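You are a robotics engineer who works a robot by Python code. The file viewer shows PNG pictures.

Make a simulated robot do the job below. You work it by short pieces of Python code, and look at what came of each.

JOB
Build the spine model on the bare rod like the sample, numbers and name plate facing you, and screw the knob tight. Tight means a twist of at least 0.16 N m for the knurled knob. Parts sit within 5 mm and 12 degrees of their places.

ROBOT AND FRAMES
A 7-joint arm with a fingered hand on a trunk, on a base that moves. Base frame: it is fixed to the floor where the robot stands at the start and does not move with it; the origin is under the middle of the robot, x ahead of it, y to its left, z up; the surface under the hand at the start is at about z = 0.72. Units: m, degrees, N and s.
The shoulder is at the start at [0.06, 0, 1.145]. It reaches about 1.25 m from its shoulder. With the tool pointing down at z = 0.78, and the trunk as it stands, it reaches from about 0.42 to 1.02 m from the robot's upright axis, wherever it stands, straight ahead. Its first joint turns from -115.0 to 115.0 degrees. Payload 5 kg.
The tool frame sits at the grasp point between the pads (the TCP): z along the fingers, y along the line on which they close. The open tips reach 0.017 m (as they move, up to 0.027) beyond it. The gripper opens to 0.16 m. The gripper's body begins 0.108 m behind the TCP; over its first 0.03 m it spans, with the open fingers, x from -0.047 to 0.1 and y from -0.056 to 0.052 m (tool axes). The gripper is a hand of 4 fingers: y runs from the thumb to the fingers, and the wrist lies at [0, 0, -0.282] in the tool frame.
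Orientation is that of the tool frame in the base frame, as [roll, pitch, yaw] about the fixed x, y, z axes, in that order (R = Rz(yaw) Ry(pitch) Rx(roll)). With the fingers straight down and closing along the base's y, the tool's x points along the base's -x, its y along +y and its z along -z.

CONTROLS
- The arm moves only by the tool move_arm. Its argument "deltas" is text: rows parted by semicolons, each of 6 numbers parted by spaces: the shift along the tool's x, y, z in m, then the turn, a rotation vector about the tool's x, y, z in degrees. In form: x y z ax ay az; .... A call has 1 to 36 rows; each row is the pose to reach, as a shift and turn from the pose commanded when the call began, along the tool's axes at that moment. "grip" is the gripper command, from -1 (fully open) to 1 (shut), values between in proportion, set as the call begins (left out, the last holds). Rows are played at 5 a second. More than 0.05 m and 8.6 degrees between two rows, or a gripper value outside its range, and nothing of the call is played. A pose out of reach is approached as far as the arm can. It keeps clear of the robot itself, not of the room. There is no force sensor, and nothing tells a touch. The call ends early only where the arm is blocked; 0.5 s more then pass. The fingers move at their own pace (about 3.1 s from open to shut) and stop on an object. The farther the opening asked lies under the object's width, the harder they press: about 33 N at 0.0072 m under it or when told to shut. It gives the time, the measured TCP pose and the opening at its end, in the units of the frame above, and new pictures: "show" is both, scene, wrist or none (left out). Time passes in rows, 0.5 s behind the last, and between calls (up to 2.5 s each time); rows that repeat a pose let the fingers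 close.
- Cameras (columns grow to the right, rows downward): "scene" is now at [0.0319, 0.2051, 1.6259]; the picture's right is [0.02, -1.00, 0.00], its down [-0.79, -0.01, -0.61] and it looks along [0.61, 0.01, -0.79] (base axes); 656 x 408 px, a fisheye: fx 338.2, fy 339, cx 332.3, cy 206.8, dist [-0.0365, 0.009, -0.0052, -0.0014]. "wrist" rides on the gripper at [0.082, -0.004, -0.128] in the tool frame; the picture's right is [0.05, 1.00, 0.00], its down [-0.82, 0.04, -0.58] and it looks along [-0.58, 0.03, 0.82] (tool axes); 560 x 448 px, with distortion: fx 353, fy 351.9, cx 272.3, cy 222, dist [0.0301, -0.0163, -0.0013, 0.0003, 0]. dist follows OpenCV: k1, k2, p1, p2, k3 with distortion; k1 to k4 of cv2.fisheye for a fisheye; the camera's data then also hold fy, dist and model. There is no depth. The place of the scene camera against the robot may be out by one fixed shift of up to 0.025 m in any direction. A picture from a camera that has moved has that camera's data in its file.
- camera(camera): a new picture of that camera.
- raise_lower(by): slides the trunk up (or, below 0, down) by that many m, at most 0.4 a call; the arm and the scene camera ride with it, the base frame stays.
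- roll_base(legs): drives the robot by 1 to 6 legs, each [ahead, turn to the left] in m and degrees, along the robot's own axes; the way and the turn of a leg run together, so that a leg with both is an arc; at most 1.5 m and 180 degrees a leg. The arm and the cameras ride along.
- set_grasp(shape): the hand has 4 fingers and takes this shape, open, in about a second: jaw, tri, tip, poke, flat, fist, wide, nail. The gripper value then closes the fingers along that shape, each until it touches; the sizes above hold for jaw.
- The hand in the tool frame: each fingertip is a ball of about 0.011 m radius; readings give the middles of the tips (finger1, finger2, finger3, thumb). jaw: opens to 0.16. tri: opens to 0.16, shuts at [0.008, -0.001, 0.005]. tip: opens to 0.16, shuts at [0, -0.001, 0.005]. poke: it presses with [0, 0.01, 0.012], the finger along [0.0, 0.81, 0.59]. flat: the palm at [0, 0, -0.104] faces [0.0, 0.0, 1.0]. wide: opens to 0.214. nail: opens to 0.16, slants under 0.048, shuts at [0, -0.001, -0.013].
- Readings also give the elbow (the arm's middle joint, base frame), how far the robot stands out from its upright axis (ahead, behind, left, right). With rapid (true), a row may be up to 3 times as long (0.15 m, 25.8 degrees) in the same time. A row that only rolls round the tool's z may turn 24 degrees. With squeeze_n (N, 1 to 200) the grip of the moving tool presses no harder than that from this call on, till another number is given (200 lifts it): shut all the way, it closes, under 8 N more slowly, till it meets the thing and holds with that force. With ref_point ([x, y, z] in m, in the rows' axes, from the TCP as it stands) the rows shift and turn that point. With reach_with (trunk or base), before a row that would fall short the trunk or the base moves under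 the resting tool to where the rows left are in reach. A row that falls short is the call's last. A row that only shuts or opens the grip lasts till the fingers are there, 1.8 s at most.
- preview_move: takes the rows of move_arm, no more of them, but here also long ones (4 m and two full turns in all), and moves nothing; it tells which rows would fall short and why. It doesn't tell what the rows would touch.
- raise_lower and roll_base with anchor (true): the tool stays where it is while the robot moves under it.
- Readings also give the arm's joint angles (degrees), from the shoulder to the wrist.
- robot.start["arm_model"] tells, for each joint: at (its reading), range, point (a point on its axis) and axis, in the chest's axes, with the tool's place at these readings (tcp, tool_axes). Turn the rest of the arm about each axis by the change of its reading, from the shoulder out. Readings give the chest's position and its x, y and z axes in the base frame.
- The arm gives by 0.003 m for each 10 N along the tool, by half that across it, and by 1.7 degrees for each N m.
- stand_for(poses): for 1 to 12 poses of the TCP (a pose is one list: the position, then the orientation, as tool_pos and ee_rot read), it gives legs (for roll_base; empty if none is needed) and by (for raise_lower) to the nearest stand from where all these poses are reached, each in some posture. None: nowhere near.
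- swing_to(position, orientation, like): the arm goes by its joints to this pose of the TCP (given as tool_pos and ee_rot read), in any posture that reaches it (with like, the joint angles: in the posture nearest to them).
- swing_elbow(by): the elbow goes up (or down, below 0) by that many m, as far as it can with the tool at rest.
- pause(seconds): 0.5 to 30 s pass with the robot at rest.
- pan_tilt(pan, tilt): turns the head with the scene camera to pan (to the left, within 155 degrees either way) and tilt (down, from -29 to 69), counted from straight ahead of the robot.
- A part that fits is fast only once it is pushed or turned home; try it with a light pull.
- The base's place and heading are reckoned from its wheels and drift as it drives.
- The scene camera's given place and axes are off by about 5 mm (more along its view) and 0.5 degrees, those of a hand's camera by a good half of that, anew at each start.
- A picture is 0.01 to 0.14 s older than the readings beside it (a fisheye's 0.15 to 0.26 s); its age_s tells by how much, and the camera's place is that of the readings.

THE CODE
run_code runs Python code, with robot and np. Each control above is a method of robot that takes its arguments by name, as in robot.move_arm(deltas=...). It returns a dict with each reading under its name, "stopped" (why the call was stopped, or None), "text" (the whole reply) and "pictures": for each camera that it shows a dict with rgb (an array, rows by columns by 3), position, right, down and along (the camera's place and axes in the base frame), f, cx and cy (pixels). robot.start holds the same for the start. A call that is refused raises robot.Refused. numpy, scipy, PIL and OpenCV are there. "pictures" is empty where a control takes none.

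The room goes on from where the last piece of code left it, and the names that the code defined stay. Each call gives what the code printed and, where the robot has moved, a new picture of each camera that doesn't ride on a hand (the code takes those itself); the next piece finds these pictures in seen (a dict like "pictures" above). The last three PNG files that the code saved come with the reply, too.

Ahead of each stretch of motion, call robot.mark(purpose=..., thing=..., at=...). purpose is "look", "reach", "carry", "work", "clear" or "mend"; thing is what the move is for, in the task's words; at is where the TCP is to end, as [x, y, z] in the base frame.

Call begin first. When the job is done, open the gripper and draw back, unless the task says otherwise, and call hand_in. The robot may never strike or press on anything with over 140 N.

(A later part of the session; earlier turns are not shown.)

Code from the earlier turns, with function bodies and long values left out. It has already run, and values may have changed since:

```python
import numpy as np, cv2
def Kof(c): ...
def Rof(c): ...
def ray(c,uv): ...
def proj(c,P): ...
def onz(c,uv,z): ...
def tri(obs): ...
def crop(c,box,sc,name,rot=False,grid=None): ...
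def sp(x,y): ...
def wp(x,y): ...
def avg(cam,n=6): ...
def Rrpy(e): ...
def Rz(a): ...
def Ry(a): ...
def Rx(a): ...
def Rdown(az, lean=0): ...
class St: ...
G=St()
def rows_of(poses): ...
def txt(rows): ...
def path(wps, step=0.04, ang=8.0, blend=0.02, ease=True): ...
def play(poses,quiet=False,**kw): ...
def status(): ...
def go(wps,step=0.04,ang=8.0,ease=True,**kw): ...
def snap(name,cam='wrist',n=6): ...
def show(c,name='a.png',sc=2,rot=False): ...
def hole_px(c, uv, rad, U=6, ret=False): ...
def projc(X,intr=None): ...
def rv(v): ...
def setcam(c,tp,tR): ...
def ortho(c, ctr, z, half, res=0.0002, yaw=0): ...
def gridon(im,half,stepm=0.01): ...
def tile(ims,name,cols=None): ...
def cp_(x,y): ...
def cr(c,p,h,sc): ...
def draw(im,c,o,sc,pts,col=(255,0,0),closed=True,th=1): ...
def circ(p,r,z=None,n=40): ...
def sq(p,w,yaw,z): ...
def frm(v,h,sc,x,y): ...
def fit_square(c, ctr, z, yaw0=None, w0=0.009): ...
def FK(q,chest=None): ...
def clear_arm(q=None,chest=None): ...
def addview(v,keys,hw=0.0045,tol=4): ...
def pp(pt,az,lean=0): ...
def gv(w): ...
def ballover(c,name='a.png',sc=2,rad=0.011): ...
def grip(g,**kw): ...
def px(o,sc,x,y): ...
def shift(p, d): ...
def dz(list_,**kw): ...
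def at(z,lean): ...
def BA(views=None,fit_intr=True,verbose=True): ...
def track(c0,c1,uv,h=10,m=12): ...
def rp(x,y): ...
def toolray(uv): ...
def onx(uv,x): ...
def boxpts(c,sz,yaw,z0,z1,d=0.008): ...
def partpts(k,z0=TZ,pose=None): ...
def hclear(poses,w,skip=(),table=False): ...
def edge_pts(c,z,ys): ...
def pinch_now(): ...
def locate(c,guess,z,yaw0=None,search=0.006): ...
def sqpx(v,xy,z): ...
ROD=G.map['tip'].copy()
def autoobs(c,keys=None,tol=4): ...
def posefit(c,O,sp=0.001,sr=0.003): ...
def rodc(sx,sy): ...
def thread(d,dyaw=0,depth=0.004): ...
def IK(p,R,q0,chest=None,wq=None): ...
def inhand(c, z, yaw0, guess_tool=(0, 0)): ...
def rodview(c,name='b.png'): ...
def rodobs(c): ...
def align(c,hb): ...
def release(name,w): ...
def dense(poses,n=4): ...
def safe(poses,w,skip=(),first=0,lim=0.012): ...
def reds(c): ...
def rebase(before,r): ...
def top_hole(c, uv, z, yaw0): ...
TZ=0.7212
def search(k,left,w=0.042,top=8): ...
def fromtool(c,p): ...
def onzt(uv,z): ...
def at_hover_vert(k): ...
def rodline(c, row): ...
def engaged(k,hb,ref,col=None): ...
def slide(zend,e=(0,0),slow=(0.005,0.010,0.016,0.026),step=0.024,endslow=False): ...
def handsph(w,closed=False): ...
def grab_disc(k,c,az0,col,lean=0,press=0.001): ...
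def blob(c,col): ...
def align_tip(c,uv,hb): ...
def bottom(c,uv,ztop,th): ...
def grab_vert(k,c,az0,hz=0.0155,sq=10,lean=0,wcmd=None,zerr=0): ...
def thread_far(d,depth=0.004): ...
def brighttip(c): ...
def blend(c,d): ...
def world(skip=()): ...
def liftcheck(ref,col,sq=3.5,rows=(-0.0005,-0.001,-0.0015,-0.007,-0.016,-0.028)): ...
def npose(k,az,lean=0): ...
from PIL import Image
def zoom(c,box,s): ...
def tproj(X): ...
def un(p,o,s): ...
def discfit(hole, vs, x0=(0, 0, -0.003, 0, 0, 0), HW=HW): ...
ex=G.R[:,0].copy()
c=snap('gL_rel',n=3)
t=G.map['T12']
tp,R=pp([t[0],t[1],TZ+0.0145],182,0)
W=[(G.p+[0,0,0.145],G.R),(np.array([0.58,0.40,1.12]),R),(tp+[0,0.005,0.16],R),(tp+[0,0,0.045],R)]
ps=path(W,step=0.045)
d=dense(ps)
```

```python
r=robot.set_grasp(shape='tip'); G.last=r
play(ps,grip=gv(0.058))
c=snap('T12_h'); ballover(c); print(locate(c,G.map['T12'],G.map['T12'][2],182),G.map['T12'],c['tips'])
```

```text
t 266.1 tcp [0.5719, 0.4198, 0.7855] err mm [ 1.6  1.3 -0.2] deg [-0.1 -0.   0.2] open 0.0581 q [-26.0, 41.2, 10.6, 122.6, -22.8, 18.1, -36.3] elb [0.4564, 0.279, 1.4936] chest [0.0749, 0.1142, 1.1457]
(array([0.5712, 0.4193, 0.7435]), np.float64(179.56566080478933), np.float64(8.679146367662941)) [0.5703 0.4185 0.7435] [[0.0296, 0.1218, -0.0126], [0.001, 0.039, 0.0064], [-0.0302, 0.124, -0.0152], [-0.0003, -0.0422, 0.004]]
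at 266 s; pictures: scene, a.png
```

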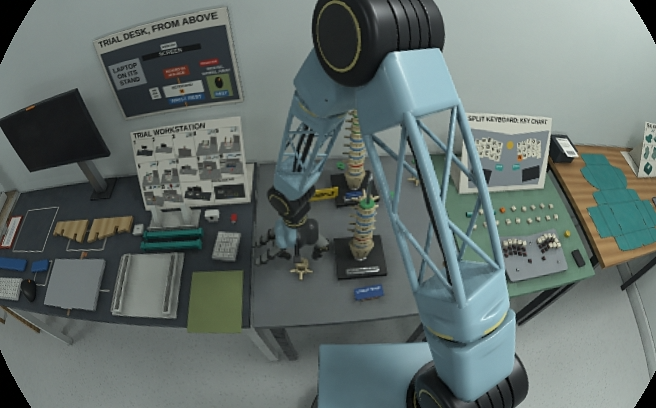

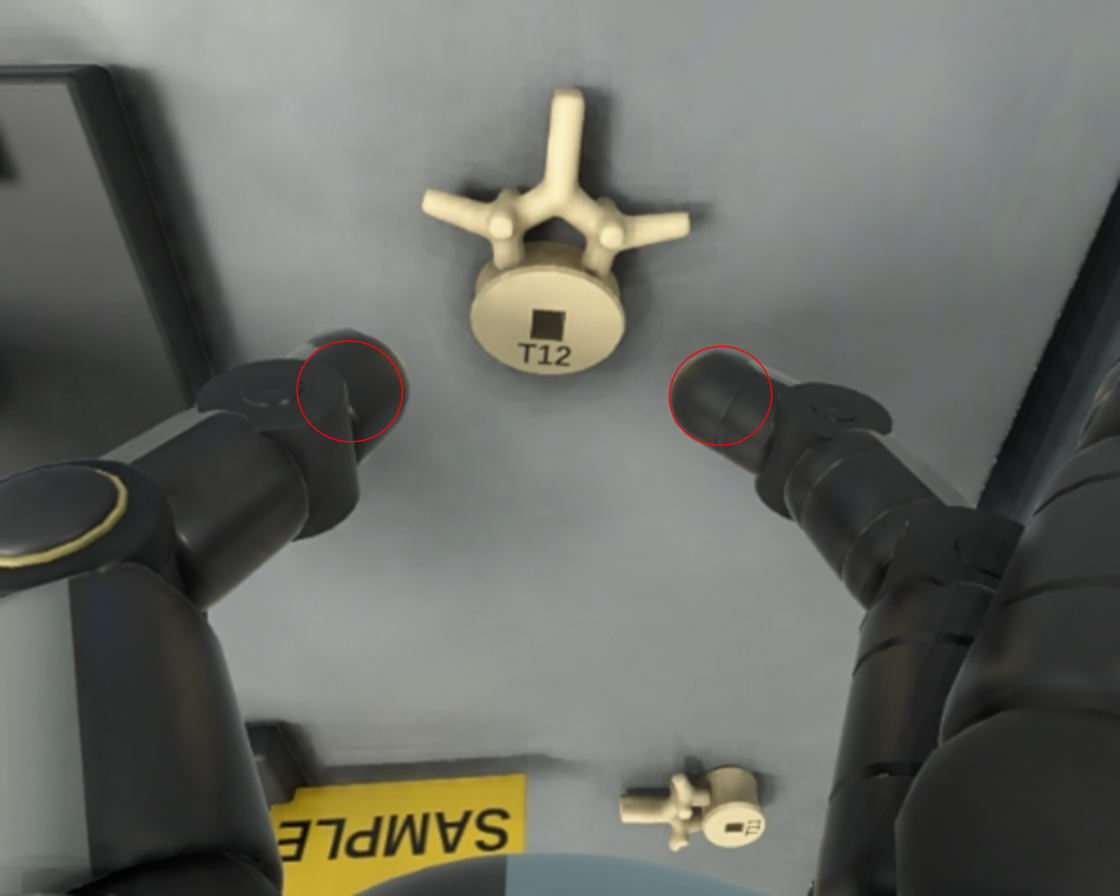

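```python
ref=grab_vert('T12',c,180,hz=0.0142,sq=10,wcmd=0.033)
```

```text
t 267.3 tcp [0.5728, 0.4201, 0.7406] err mm [2.  1.1 0.2] deg [-0.2  -0.2  -0.07] open 0.0583 q [-28.9, 46.2, 7.2, 121.2, -22.9, 13.9, -33.2] elb [0.4721, 0.3061, 1.4593] chest [0.0748, 0.1144, 1.1456]
before [ 0.0014  0.     -0.0029] 0.2 8.59
t 268.8 open 0.0375 [0.0003, 0.0279, 0.0056] [0.0006, -0.0322, 0.0041] None
t 268.8 tcp [0.5728, 0.42, 0.7407] err mm [2.  1.  0.3] deg [-0.2  -0.2  -0.07] open 0.0375 q [-29.0, 46.1, 7.1, 121.3, -23.0, 13.9, -33.1] elb [0.4721, 0.3061, 1.4593] chest [0.0749, 0.114, 1.1456]
held [ 0.0017 -0.0015 -0.0029] -0.5 8.72 [[0.03, 0.1101, -0.0043], [0.0003, 0.0279, 0.0056], [-0.0296, 0.1105, -0.004], [0.0006, -0.0322, 0.0041]]
at 269 s; pictures: scene, a.png
```

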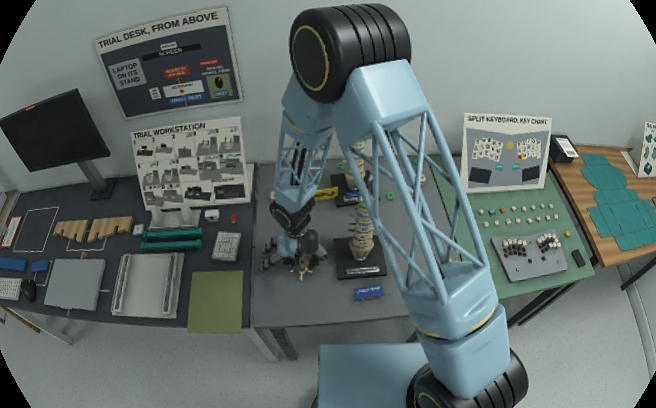

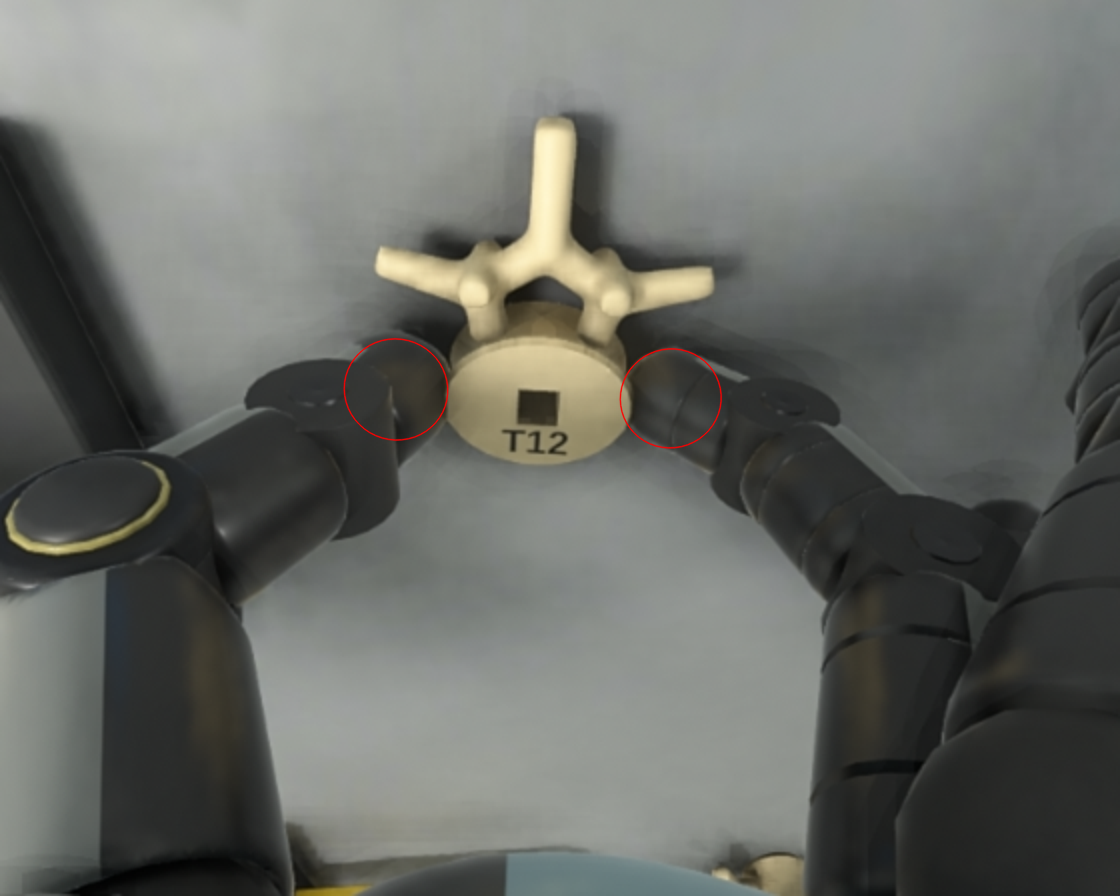

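```python
R=Rdown(6.4-G.dy,0)
for hv in ([0.599,0.231,1.212],[0.599,0.231,1.222],[0.602,0.229,1.212],[0.5975,0.2435,1.163],[0.5975,0.2435,1.168]):
    hv=np.array(hv); print(hv,tproj(R.T@(ROD-hv))*2,tproj(R.T@(ROD-[0,0,0.0137]-hv))*2)
```

```text
[0.599 0.231 1.212] [[506.1918 231.9393]] [[507.814  218.9668]]
[0.599 0.231 1.222] [[507.3902 222.3568]] [[508.9106 210.1939]]
[0.602 0.229 1.212] [[499.1785 239.5381]] [[501.0977 226.3156]]
[0.5975 0.2435 1.163 ] [[543.269  292.0964]] [[543.2573 273.6074]]
[0.5975 0.2435 1.168 ] [[543.2645 285.118 ]] [[543.2534 267.3298]]
at 269 s; pictures: none, as the robot has not moved
```

```python
robot.mark(purpose='carry',thing='vertebra T12',at=[0.598,0.2435,1.02])
hv=np.array([0.5978,0.2435,1.166])
W=[(G.p+[0,0,0.05],G.R),(np.array([0.59,0.425,1.0]),Rdown(125)),(np.array([0.595,0.39,1.17]),Rdown(70)),(hv,R)]
ps=safe(path(W,step=0.04,ang=8),0.037,('T12',),first=1)
print(robot.preview_move(deltas=txt(rows_of(ps)))['text'][:100])
play(ps); G.left.discard('T12')
c=snap('T12_hov'); print(track(ref,c,(268,221),10),G.last['opening']); show(c,'a.png'); o=rodview(c)
```

```text
clear [(0.047, 'rod'), (0.058, 'base'), (0.071, 'stack')] rows 25
every row is in reach
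fingertips at the last pose, as now bent (base frame): [[0.642, 0.139, 1.17], 
t 274.4 tcp [0.598, 0.2441, 1.1679] err mm [0.2 0.6 1.9] deg [0.   0.   0.16] open 0.037 q [-29.7, 2.1, -14.4, 118.2, 0.7, 59.6, 97.9] elb [0.1946, 0.1341, 1.6448] chest [0.0762, 0.113, 1.1468]
(array([ 0.13, -0.18]), 0.975) 0.037
pred corners [[514. 455.]
 [306. 444.]]
at 274 s; pictures: scene, a.png, b.png
```

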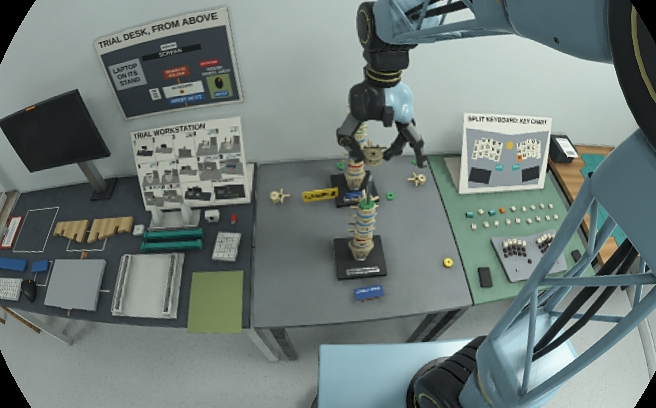

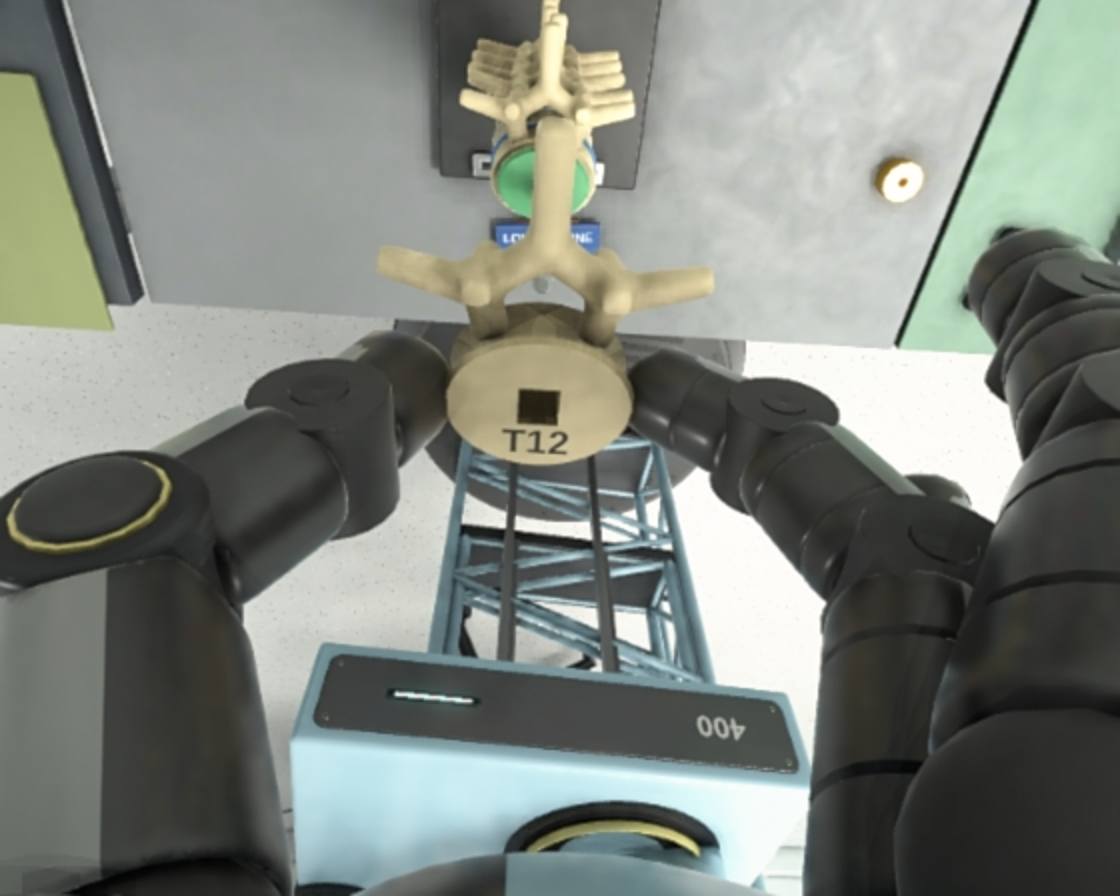

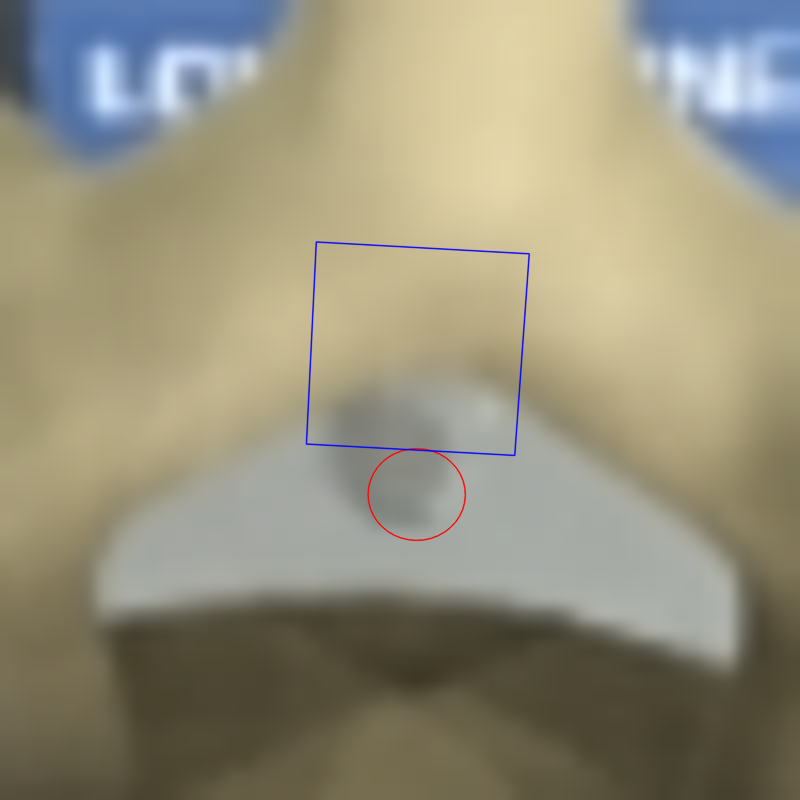

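```python
c=snap('T12_hov',n=12); o=rodview(c)
g=c['rgb'][int(o[1]):int(o[1])+50,int(o[0]):int(o[0])+50].astype(np.float32)
g=cv2.resize(g,None,fx=16,fy=16,interpolation=cv2.INTER_CUBIC)
Image.fromarray(np.clip((g-120)*3.6,0,255).astype(np.uint8)).save('a.png'); print(o)
```

```text
pred corners [[514. 455.]
 [306. 444.]]
(246, 114)
at 274 s; pictures: b.png, a.png
```

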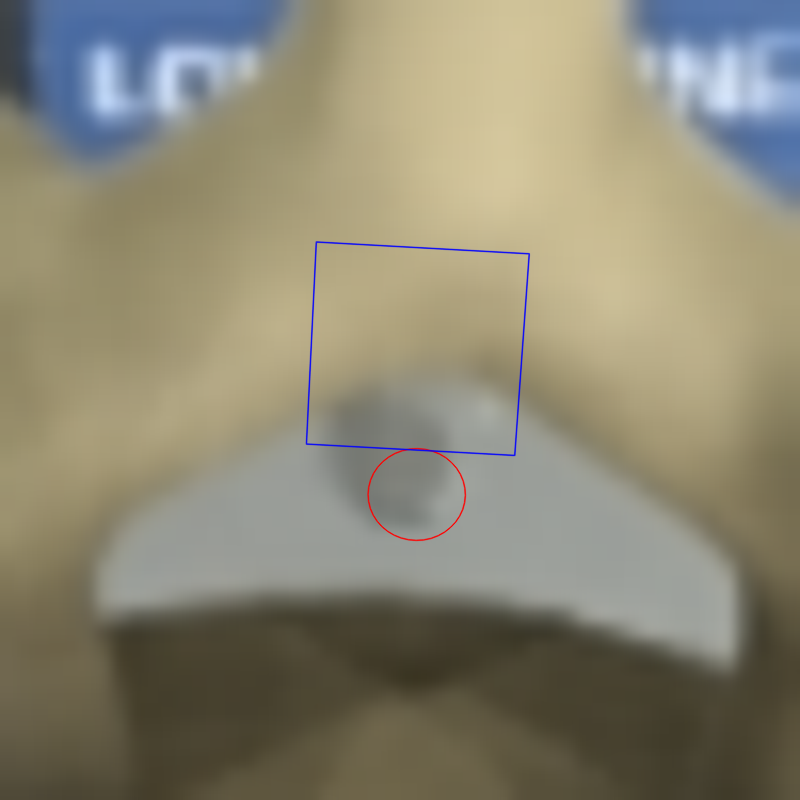

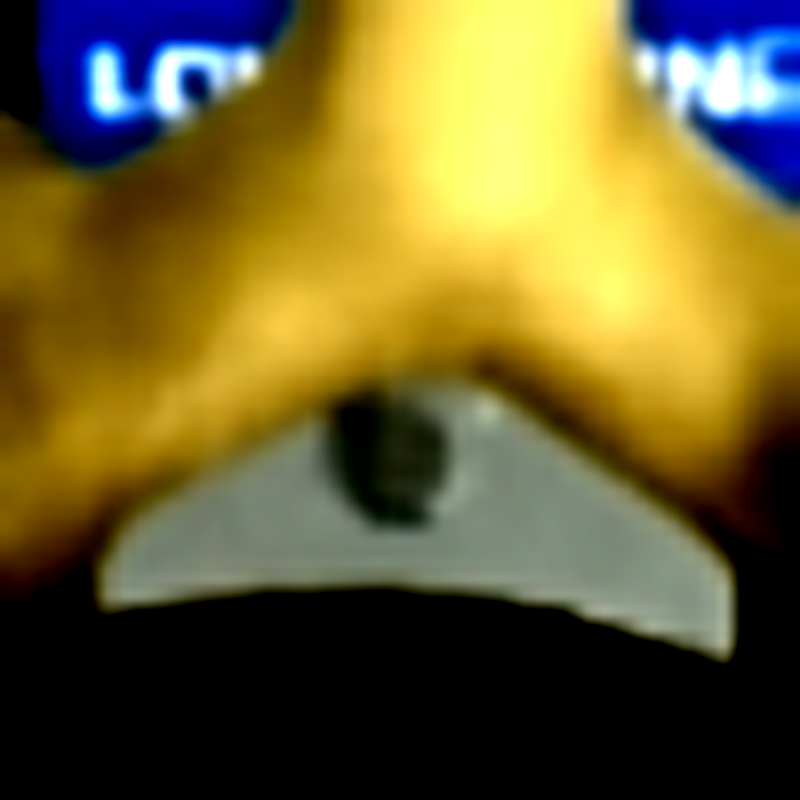

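```python
uv=(np.array([404,461])+.5)/16-.5+o
uvh=hole_px(c,(269,203),10); print(uvh)
hb=bottom(c,uvh,-0.0015,0.022)
d=align_tip(c,uv,hb); G.ref=c; G.hb=hb
d=blend(c,d); print(d)
assert np.abs(d[:2]).max()<0.004
thread(d,depth=0.005)
c=snap('T12_eng',n=4); print(track(G.ref,c,(268,221),10),track(G.ref,c,(277,75),10),G.last['opening']); crop(c,(170,40,370,250),5,'a.png')
```

```text
[268.5571 203.0698]
hole bottom in tool [ 0.0012 -0.0014  0.0205]
pose err mm [-1.18 -0.54  0.48] deg [-0.07 -0.22  0.15] {'knob': 0.1, 'tip': 0.1}
to tip [ 0.0001 -0.0009 -0.0436]
[-0.0002 -0.0012 -0.0436]
t 275.7 tcp [0.5995, 0.2425, 1.1178] err mm [1.9 0.2 0.4] deg [-0.11  0.09  0.26] open 0.037 q [-29.1, 5.1, -14.3, 121.8, 1.6, 53.3, 96.8] elb [0.2124, 0.1465, 1.6392] chest [0.0765, 0.1131, 1.1468]
(array([ 0.02, -0.12]), 0.997) (array([-0.3 ,  4.31]), 0.971) 0.037
at 276 s; pictures: scene, a.png
```

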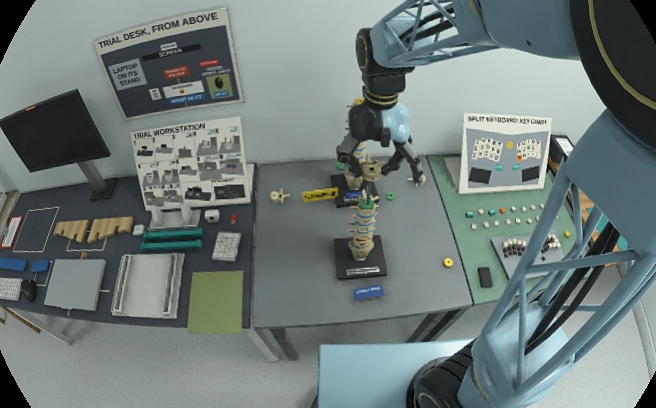

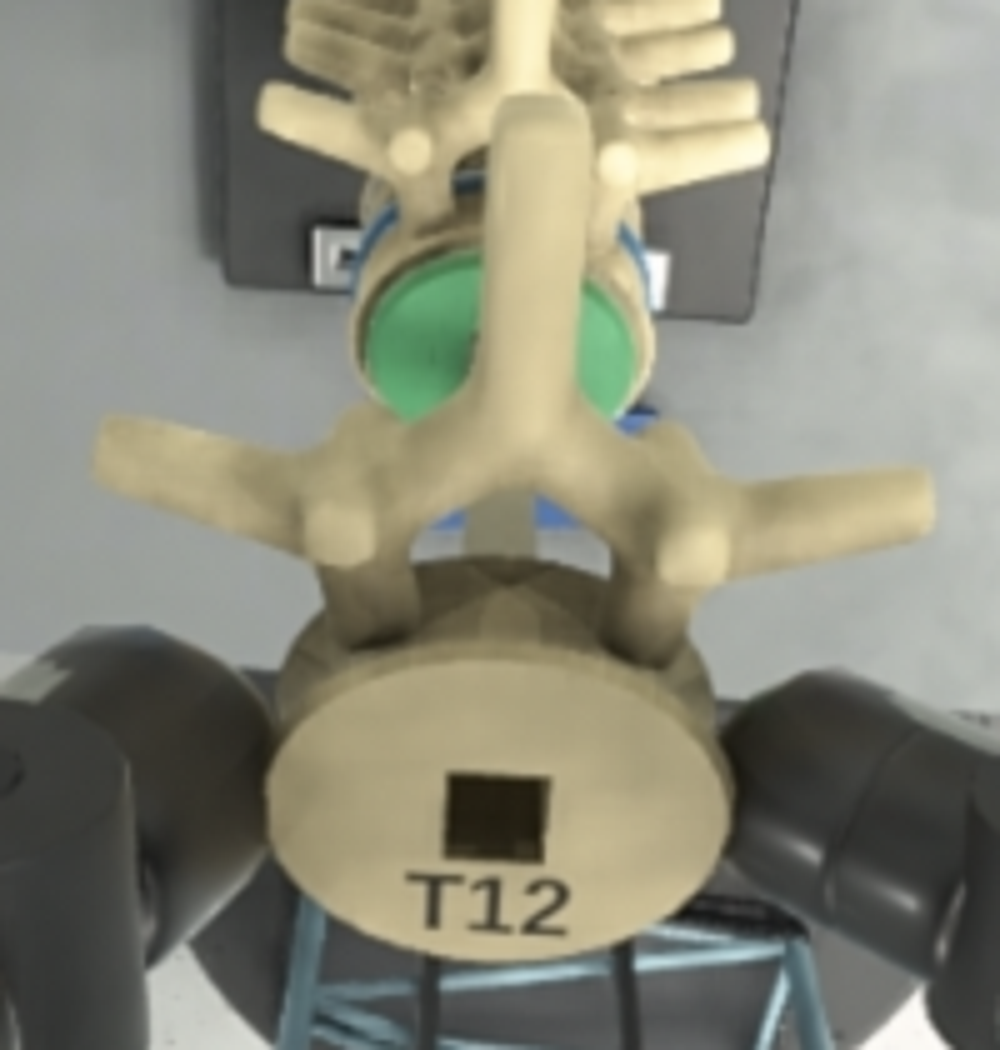

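```python
slide(1.085,(0,0),slow=(0.004,0.009,0.014,0.021))
c=snap('T12_mid',n=4); print(track(G.ref,c,(268,221),10),G.last['opening'])
sh=track(G.ref,c,(268,221),10)[0]
crop(c,(170,40,370,280),4,'a.png')
if np.abs(sh).max()<2.5:
    slide(1.0255,(0,0),slow=(0.012,),endslow=True)
    c=snap('T12_dn',n=4); print(track(G.ref,c,(268,221),10),G.last['opening']); show(c,'b.png')
```

```text
t 277.4 tcp [0.5984, 0.243, 1.0847] err mm [ 0.8  0.7 -0.3] deg [0.   0.   0.16] open 0.0365 q [-28.7, 7.3, -14.2, 123.9, 2.5, 49.0, 95.9] elb [0.2323, 0.1563, 1.6366] chest [0.0761, 0.113, 1.1468]
(array([ 9.73, -0.18]), 0.293) 0.0365
at 277 s; pictures: scene, a.png
```

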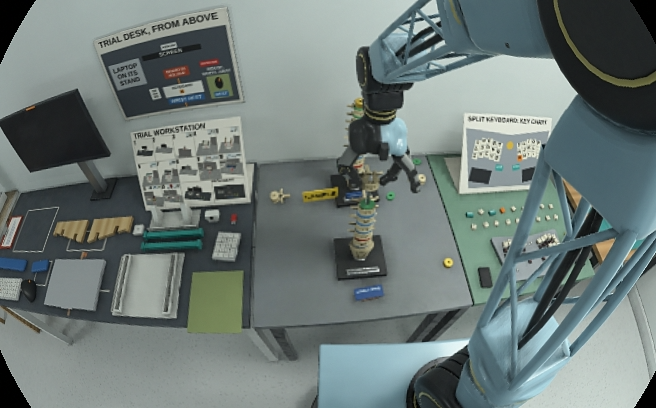

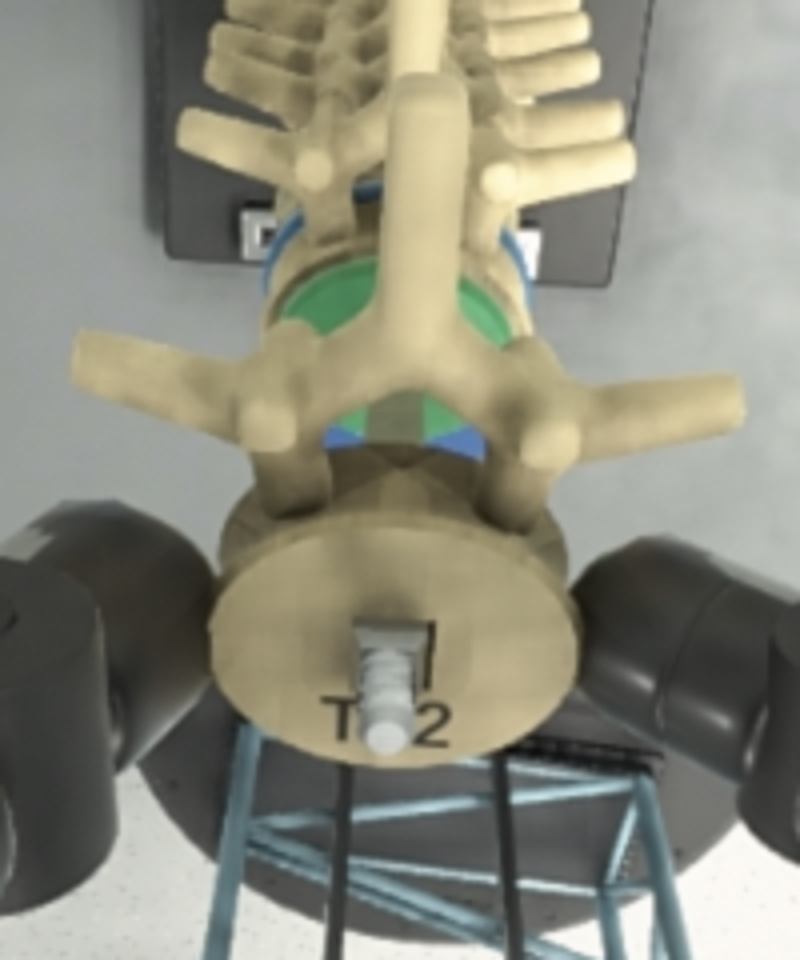

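```python
slide(1.0255,(0,0.0005),slow=(0.012,),endslow=True)
c=snap('T12_dn',n=4); print(track(G.ref,c,(236,146),8),G.last['opening']); show(c,'a.png')
robot.mark(purpose='clear',thing='vertebra T12',at=G.p.round(4).tolist())
grip(gv(0.058))
c=snap('T12_rel',n=4); print(track(G.pics['T12_dn'],c,(236,146),8)); show(c,'b.png'); G.stack=1.025
```

```text
t 278.7 tcp [0.5993, 0.2436, 1.0265] err mm [1.7 0.8 1. ] deg [-0.1  -0.01  0.26] open 0.0365 q [-30.5, 12.3, -16.5, 126.8, 5.3, 41.5, 93.4] elb [0.27, 0.1778, 1.6221] chest [0.0747, 0.1126, 1.1464]
(array([-0.84, -0.21]), 0.936) 0.0365
t 280.4 open 0.0567 [0.0005, 0.0385, 0.0071] [0.0001, -0.0424, 0.0034] None
(array([-0.09, -2.04]), 0.91)
at 280 s; pictures: scene, a.png, b.png
```

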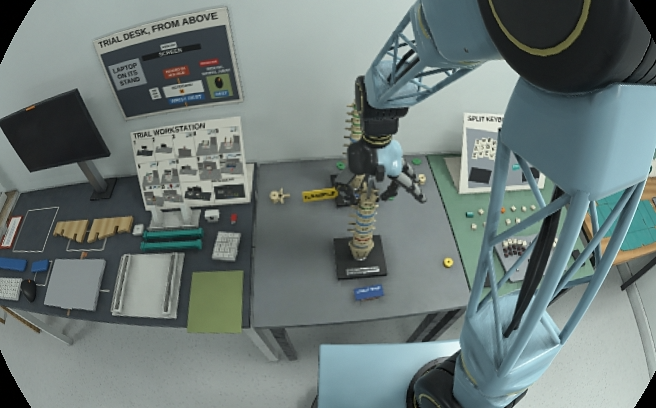

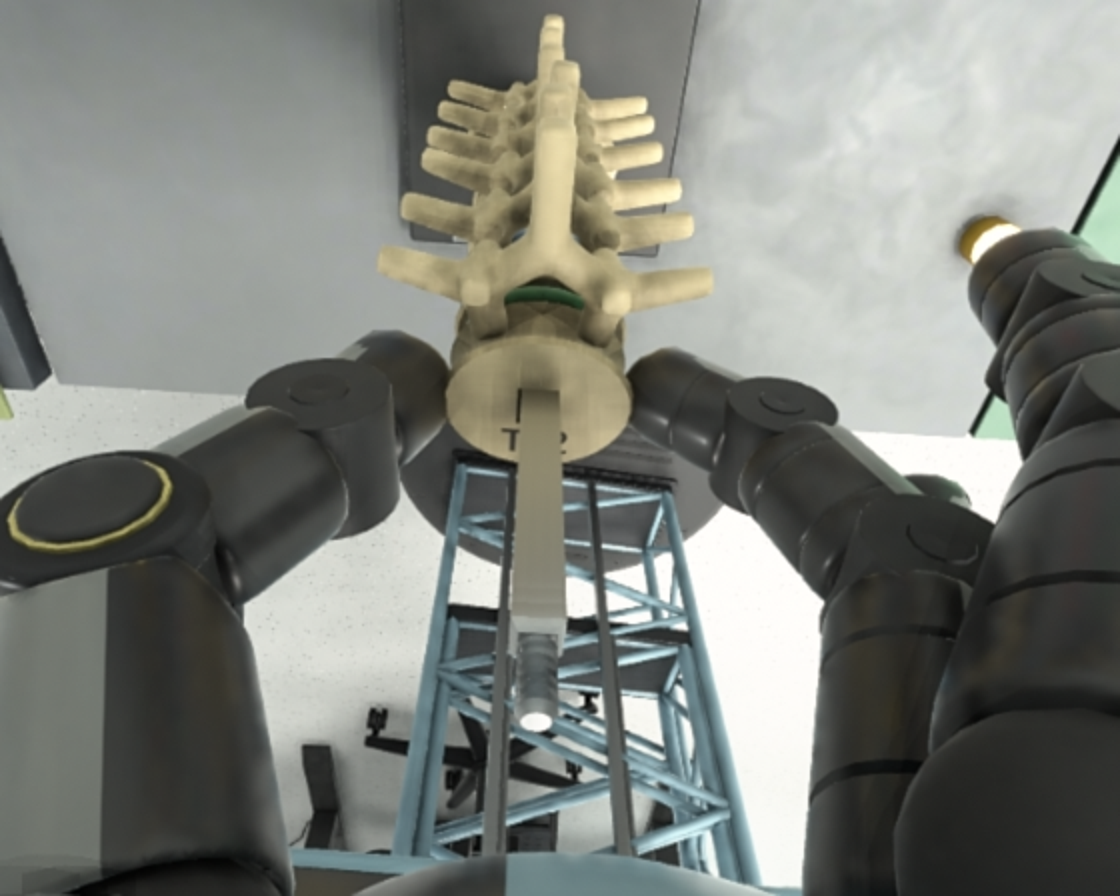

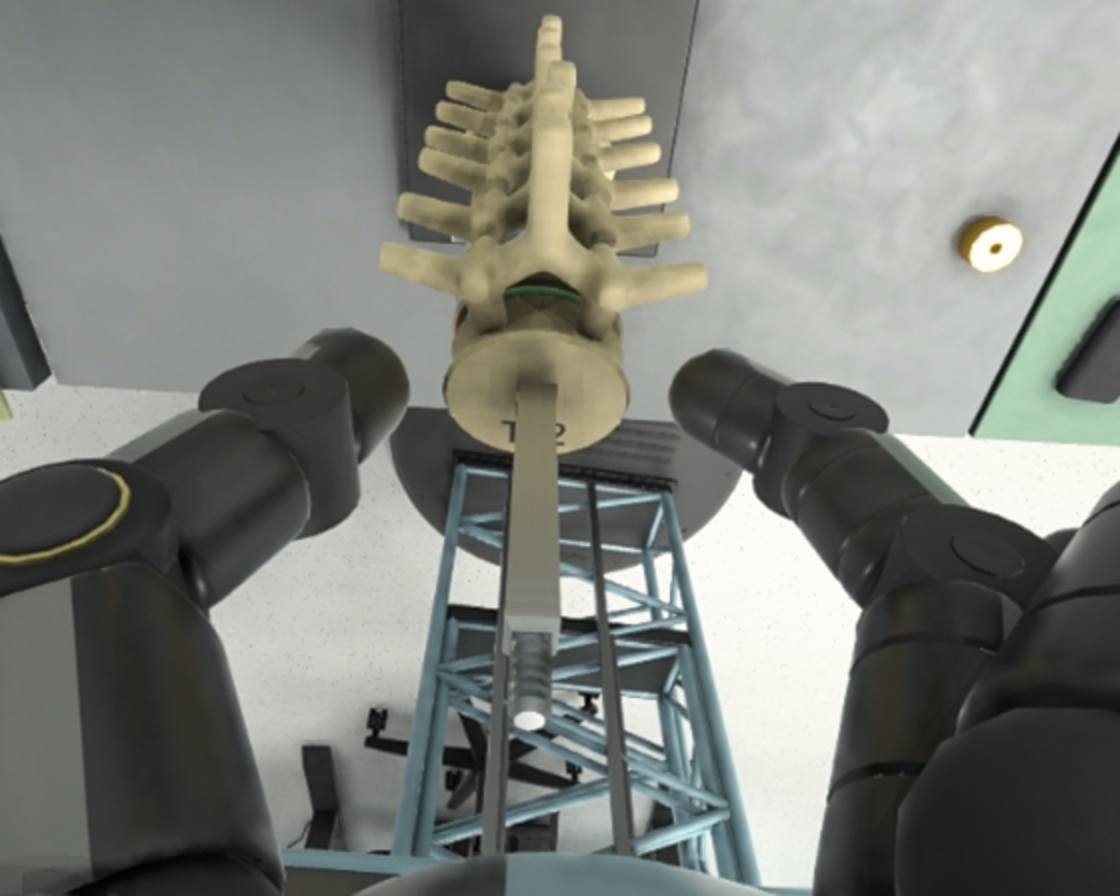

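```python
print(list(G.pics.keys()))
for k,c in G.pics.items():
    if 'cp' not in c or c['rgb'].shape[1]!=560: continue
    out=[]
    for n in ('T10','gM','gF','gH'):
        p=G.map[n]; dep=(p-c['position'])@c['along']
        if 0.05<dep<0.45:
            u=proj(c,p)[0]
            if 15<u[0]<545 and 15<u[1]<430: out.append((n,u.round().tolist(),round(dep,2)))
    if out: print(k,out)
```

```text
['w0', 's0', 'w1', 's1', 'w1b', 'w2', 's2', 'w3', 's3', 'w4', 's4', 'w5', 'w6', 'w7', 'w8', 'w9', 'w10', 's10', 'w11', 'w12', 'w13', 'w14', 'w15', 'w16', 'w17', 'w18', 'w19', 'w20', 'w21', 'w22', 'w23', 'w24', 'w25', 'w26', 'w27', 'w28', 'w29', 'w30', 'w31', 'w32', 'w33', 'tmp', 'w34', 's34', 'w35', 's35', 'w36', 's37', 'w38', 'w39', 's39', 'w40', 'w41', 'w42', 'w43', 'w44', 'w45', 'w46', 'w47', 'w48', 'L4_pre', 'L4_held', 'L4_hov', 'L4_eng', 'w50', 'w51', 'bM_pre', 'bM_held', 'lift', 'bM_hov', 'bM_eng', 'w52', 'w53', 'L3_pre', 'L3_held', 'L3_hov', 'L3_eng', 'w55', 'bR_pre', 'bR_held', 'bR_hov', 'bR_eng', 'w56', 'w57', 'L2_pre', 'L2_held', 'L2_hov', 'L2_eng', 'w58', 'w59', 'bF_pre', 'bF_held', 'bF_lift', 'bF_hov', 'bF_eng', 'w60', 'w61', 'L1_pre', 'L1_held', 'L1_hov', 'L1_eng', 'l1a', 'l1b', 'l1c', 'gL_h', 'gL_pre', 'gL_held', 'lift2', 'gL_hov', 'gL_eng', 'gL_eng2', 'gL_eng3', 'gL_dn', 'gL_rel', 'T12_h', 'T12_pre', 'T12_held', 'T12_hov', 'T12_eng', 'T12_mid', 'T12_dn', 'T12_rel']
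w11 [('T10', [25.0, 233.0], np.float64(0.44)), ('gM', [129.0, 212.0], np.float64(0.39))]
w12 [('T10', [25.0, 233.0], np.float64(0.44)), ('gM', [129.0, 212.0], np.float64(0.39))]
w24 [('gM', [117.0, 426.0], np.float64(0.1))]
w31 [('gM', [185.0, 284.0], np.float64(0.24)), ('gF', [58.0, 405.0], np.float64(0.33)), ('gH', [377.0, 405.0], np.float64(0.34))]
w32 [('gM', [180.0, 329.0], np.float64(0.22))]
w33 [('gM', [180.0, 329.0], np.float64(0.22))]
w51 [('gH', [37.0, 403.0], np.float64(0.28))]
lift [('gH', [15.0, 422.0], np.float64(0.28))]
w53 [('T10', [468.0, 180.0], np.float64(0.2)), ('gM', [219.0, 244.0], np.float64(0.24))]
L3_pre [('T10', [518.0, 240.0], np.float64(0.16)), ('gM', [207.0, 299.0], np.float64(0.2))]
L3_held [('T10', [518.0, 240.0], np.float64(0.16)), ('gM', [207.0, 299.0], np.float64(0.2))]
w57 [('T10', [520.0, 195.0], np.float64(0.21))]
w59 [('T10', [406.0, 218.0], np.float64(0.18))]
gL_h [('gH', [40.0, 392.0], np.float64(0.3))]
lift2 [('gH', [17.0, 423.0], np.float64(0.28))]
T12_dn [('gH', [272.0, 268.0], np.float64(0.17))]
T12_rel [('gH', [274.0, 198.0], np.float64(0.17))]
at 280 s; pictures: none, as the robot has not moved
```

```python
c=G.pics['w53']; show(c,'b.png')
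ctr=(0.89,0.07); im=ortho(c,ctr,TZ+0.008,0.12,0.00025); im=np.ascontiguousarray(im)
def topx(p,ctr=ctr,half=0.12,res=0.00025): return (int((half-(p[1]-ctr[1]))/res),int((half-(p[0]-ctr[0]))/res))
for az,col in ((62,(255,0,0)),(68,(0,0,255))):
    tp,R=npose('gM',az)
    for q in ([0.03,0.124,0],[-0.03,0.124,0],[0.03,0.108,0],[-0.03,0.108,0],[0,0.033,0],[0,-0.035,0]):
        cv2.circle(im,topx(tp+R@q),44,col,1)
Image.fromarray(im).save('a.png')
```

```text
at 280 s; pictures: b.png, a.png
```

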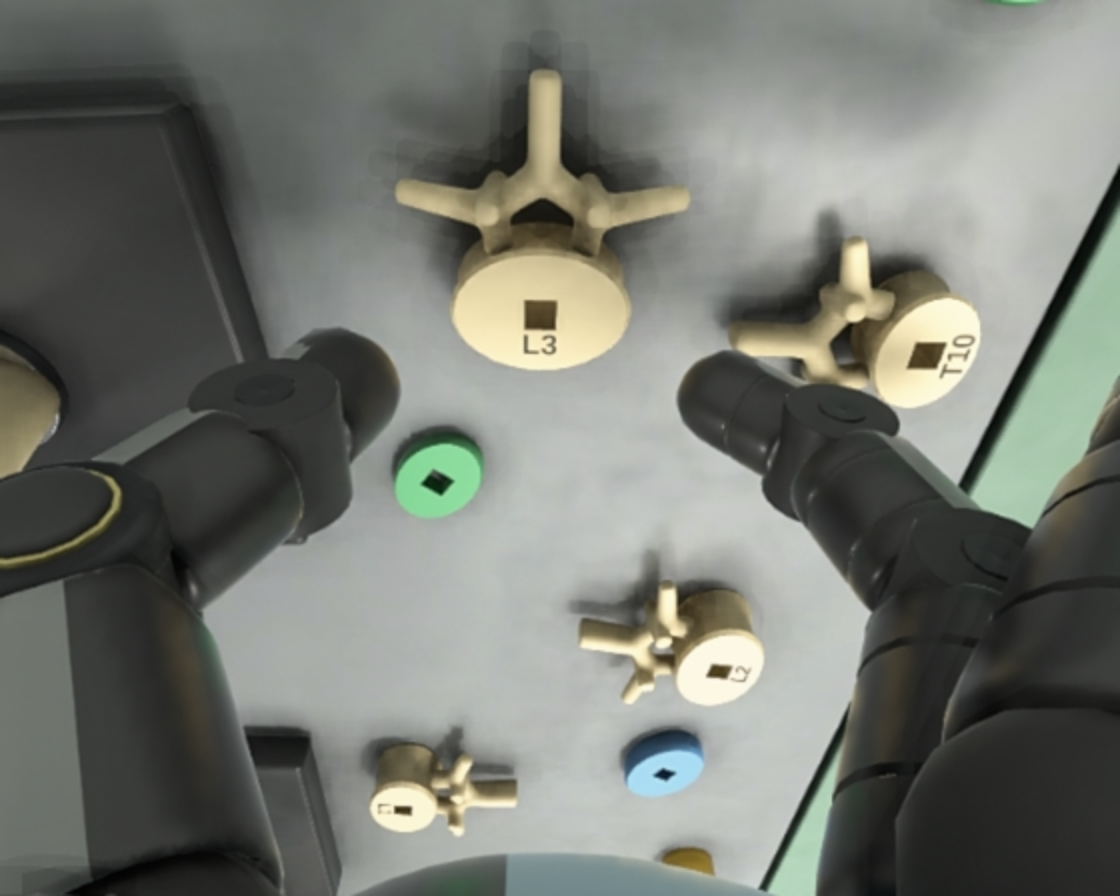

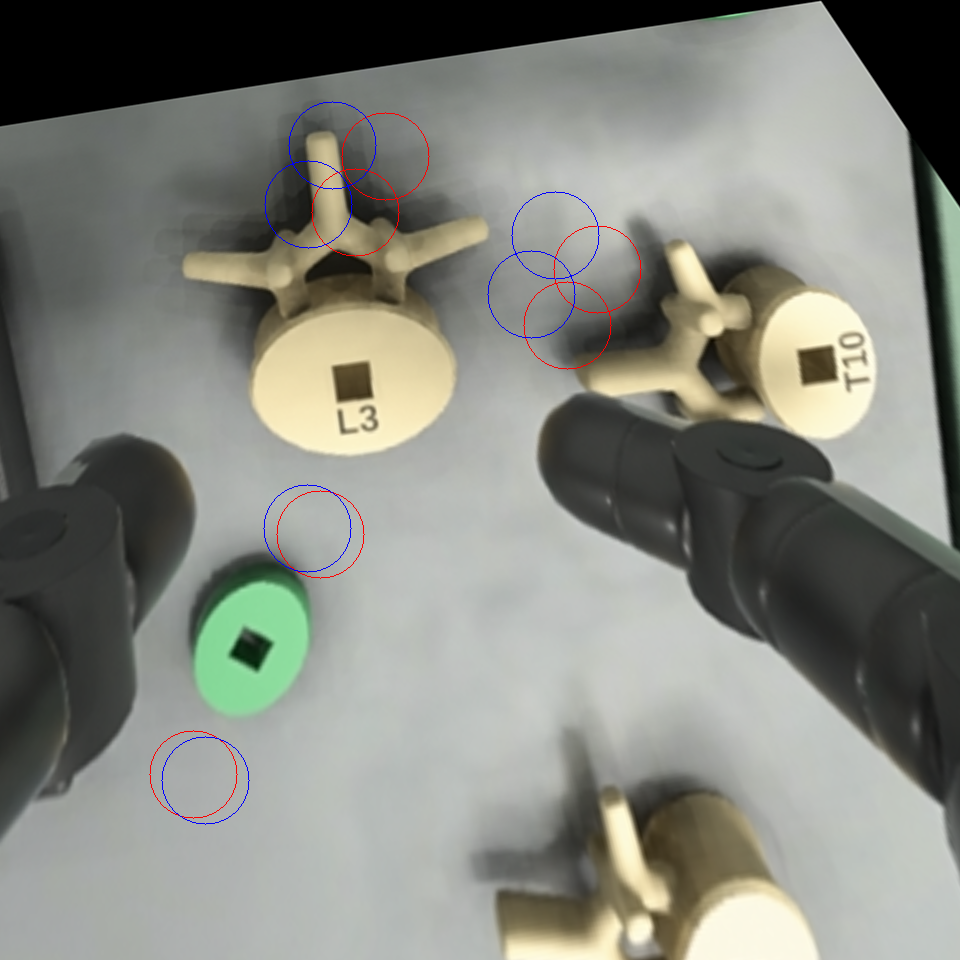

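```python
G.nail=True
tp,R=npose('gM',240)
W=[(G.p+[0,0,0.125],Rdown(20)),(np.array([0.65,0.10,1.14]),Rdown(90)),(np.array([0.76,0.03,0.98]),Rdown(170)),(np.array([0.835,0.10,0.84]),Rdown(232)),(tp+[0,0,0.04],R)]
ps=path(W,step=0.045,ang=8.3)
d=dense(ps); print(hclear(d[12:],0.044,('gM',)),hclear(d[:60],0.13,('gM',)),len(ps),hclear([(tp,R)],0.044,('gM',)))
print(robot.preview_move(deltas=txt(rows_of(ps)))['text'][:100])
```

```text
[(0.031, 'sample'), (0.04, 'rod'), (0.047, 'base')] [(0.027, 'rod'), (0.035, 'stack'), (0.098, 'sample')] 32 [(0.017, 'sample'), (0.036, 'base'), (0.039, 'T10')]
would fall short: row 24, 25, 26, 27, 28 (row 24: joint 7 at its end (1 is at the shoulder); short b
at 280 s; pictures: scene
```

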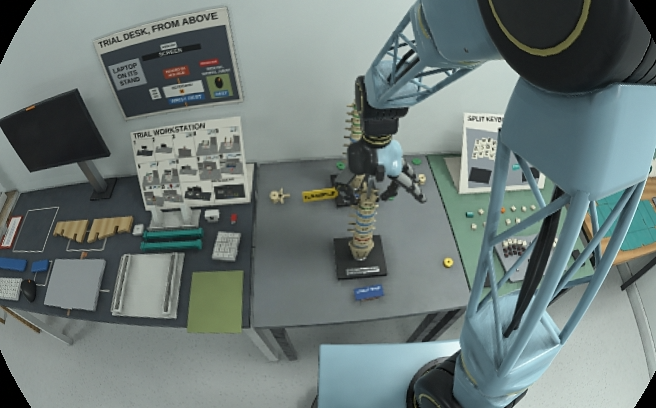

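```python
print(robot.preview_move(deltas=txt(rows_of(ps)))['text'])
print([ (j['range']) for j in robot.start['arm_model']['joints']] if 'joints' in robot.start['arm_model'] else robot.start['arm_model'])
```

```text
would fall short: row 24, 25, 26, 27, 28 (row 24: joint 7 at its end (1 is at the shoulder); short by 0.002 m and 28.0 degrees; another posture of the arm reaches the last pose; with reach_with the robot looks for a place from which the rows are in reach)
fingertips at the last pose, as now bent (base frame): [[0.723, 0.164, 0.776], [0.811, 0.147, 0.755], [0.753, 0.216, 0.777], [0.881, 0.107, 0.758]]
{'at': [-3.97, 25.72, 18.3, 107.12, -10.36, 48.76, -62.58], 'range': [[-112.0, 112.0], [-18.0, 155.0], [-147.0, 147.0], [2.0, 147.0], [-164.0, 164.0], [-115.0, 115.0], [-172.0, 172.0]], 'point': [[0.0599, -0.0001, -0.0999], [0.0599, -0.0001, 0.0001], [0.1247, 0.0043, 0.135], [0.3119, 0.0309, 0.432], [0.4388, 0.088, 0.3668], [0.6479, 0.1968, 0.1604], [0.6479, 0.1969, 0.0904]], 'axis': [[0.0001, 0.0001, -1.0], [-0.0692, 0.9976, 0.0001], [0.4329, 0.0299, 0.901], [-0.3478, 0.9276, 0.1363], [0.6674, 0.3471, -0.6589], [-0.4606, 0.8876, 0.0011], [-0.0001, 0.0012, -1.0]], 'slides': [False, False, False, False, False, False, False], 'tcp': [0.6479, 0.1971, -0.1213], 'tool_axes': [[-1.0, -0.0001, 0.0001], [-0.0001, 1.0, 0.0012], [-0.0001, 0.0012, -1.0]]}
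at 280 s; pictures: scene
```

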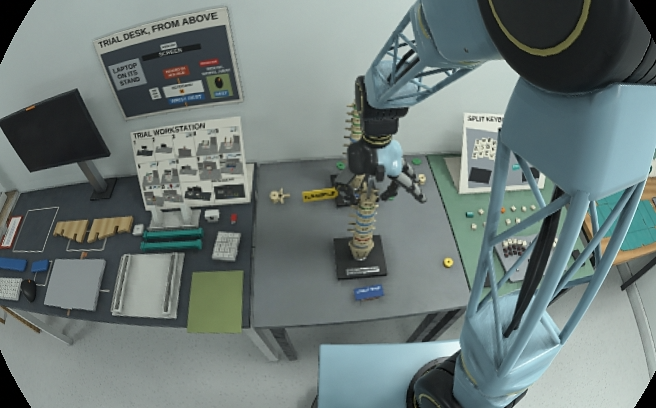

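```python
_rows=rows_of
def rows_of(poses):
    rows=np.array(_rows(poses),float)
    for i in range(1,len(rows)):
        v=rows[i,3:]; n=np.linalg.norm(v)
        if n>90:
            alt=v/n*(n-360)
            if np.linalg.norm(alt-rows[i-1,3:])<np.linalg.norm(v-rows[i-1,3:]): rows[i,3:]=alt
    return rows
print(rows_of(ps)[20:26]); print(robot.preview_move(deltas=txt(rows_of(ps)))['text'])
q=np.array(G.last['joint angles'])
for p,Rr in ps[::3]+[ps[-1]]:
    q,e=IK(p,Rr,q); print(q.round(),round(e,1),clear_arm(q))
```

```text
[[   0.127     0.2239    0.032    -0.        0.     -156.3212]
 [   0.1374    0.2277    0.0488   -0.        0.     -164.4052]
 [   0.1484    0.2215    0.0673   -0.        0.     -172.6991]
 [   0.1595    0.2134    0.086    -0.        0.     -180.9934]
 [   0.1703    0.2055    0.1043   -0.        0.     -189.0804]
 [   0.1814    0.1974    0.123    -0.        0.     -197.3747]]
every row is in reach
fingertips at the last pose, as now bent (base frame): [[0.723, 0.164, 0.776], [0.811, 0.147, 0.755], [0.753, 0.216, 0.777], [0.881, 0.107, 0.758]]
[-31.  11. -16. 126.   5.  43.  93.] 0.0 {'rod': -0.009, 'sample': 0.201}
[-31.   3. -16. 120.   1.  57.  80.] 0.0 {'rod': 0.099, 'sample': 0.234}
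[-24.   4. -17. 119.   1.  57.  49.] 0.0 {'rod': 0.108, 'sample': 0.225}
[-18.   6. -17. 117.   2.  57.  18.] 0.0 {'rod': 0.132, 'sample': 0.225}
[-13.  10. -17. 115.   3.  56. -13.] 0.0 {'rod': 0.152, 'sample': 0.219}
[-10.  16. -16. 114.   6.  51. -42.] 0.0 {'rod': 0.155, 'sample': 0.19}
[ -8.  23. -16. 111.   9.  47. -70.] 0.0 {'rod': 0.176, 'sample': 0.175}
[ -6.  30. -16. 107.  12.  45. -98.] 0.0 {'rod': 0.206, 'sample': 0.169}
[  -8.   37.  -16.  104.   15.   41. -123.] 0.0 {'rod': 0.207, 'sample': 0.133}
[ -10.   44.  -16.   99.   18.   39. -147.] 0.0 {'rod': 0.175, 'sample': 0.096}
[ -12.   53.  -16.   95.   23.   35. -165.] 0.0 {'rod': 0.121, 'sample': 0.057}
[ -13.   55.  -16.   94.   24.   34. -167.] 0.0 {'rod': 0.113, 'sample': 0.051}
at 280 s; pictures: scene
```

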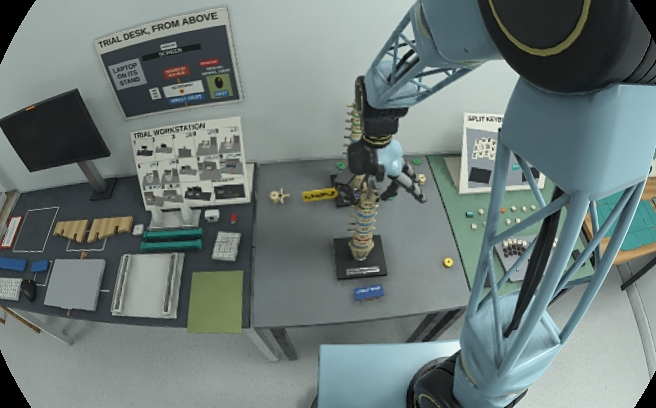

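```python
robot.mark(purpose='reach',thing='green disc',at=tp.round(4).tolist())
r=robot.set_grasp(shape='nail'); G.last=r
play(ps,grip=gv(0.045))
c=snap('gM_h'); ballover(c); print(locate(c,G.map['gM'],TZ+0.008,240),G.map['gM'],c['tips'])
```

```text
t 288.2 tcp [0.8462, 0.1269, 0.7626] err mm [ 2.4 -0.3  1.4] deg [-0.31  0.06  0.1 ] open 0.0436 q [6.3, 53.8, 10.6, 94.1, -16.1, 33.6, -136.6] elb [0.5631, 0.0771, 1.4074] chest [0.0748, 0.1127, 1.1464]
(array([0.844 , 0.1234, 0.7292]), np.float64(242.35532833685116), np.float64(8.545906237818581)) [0.8455 0.1262 0.7297] [[0.0309, 0.1243, -0.0152], [0.0001, 0.0331, -0.0128], [-0.0295, 0.1253, -0.0156], [-0.0002, -0.0349, -0.0137]]
at 288 s; pictures: scene, a.png
```

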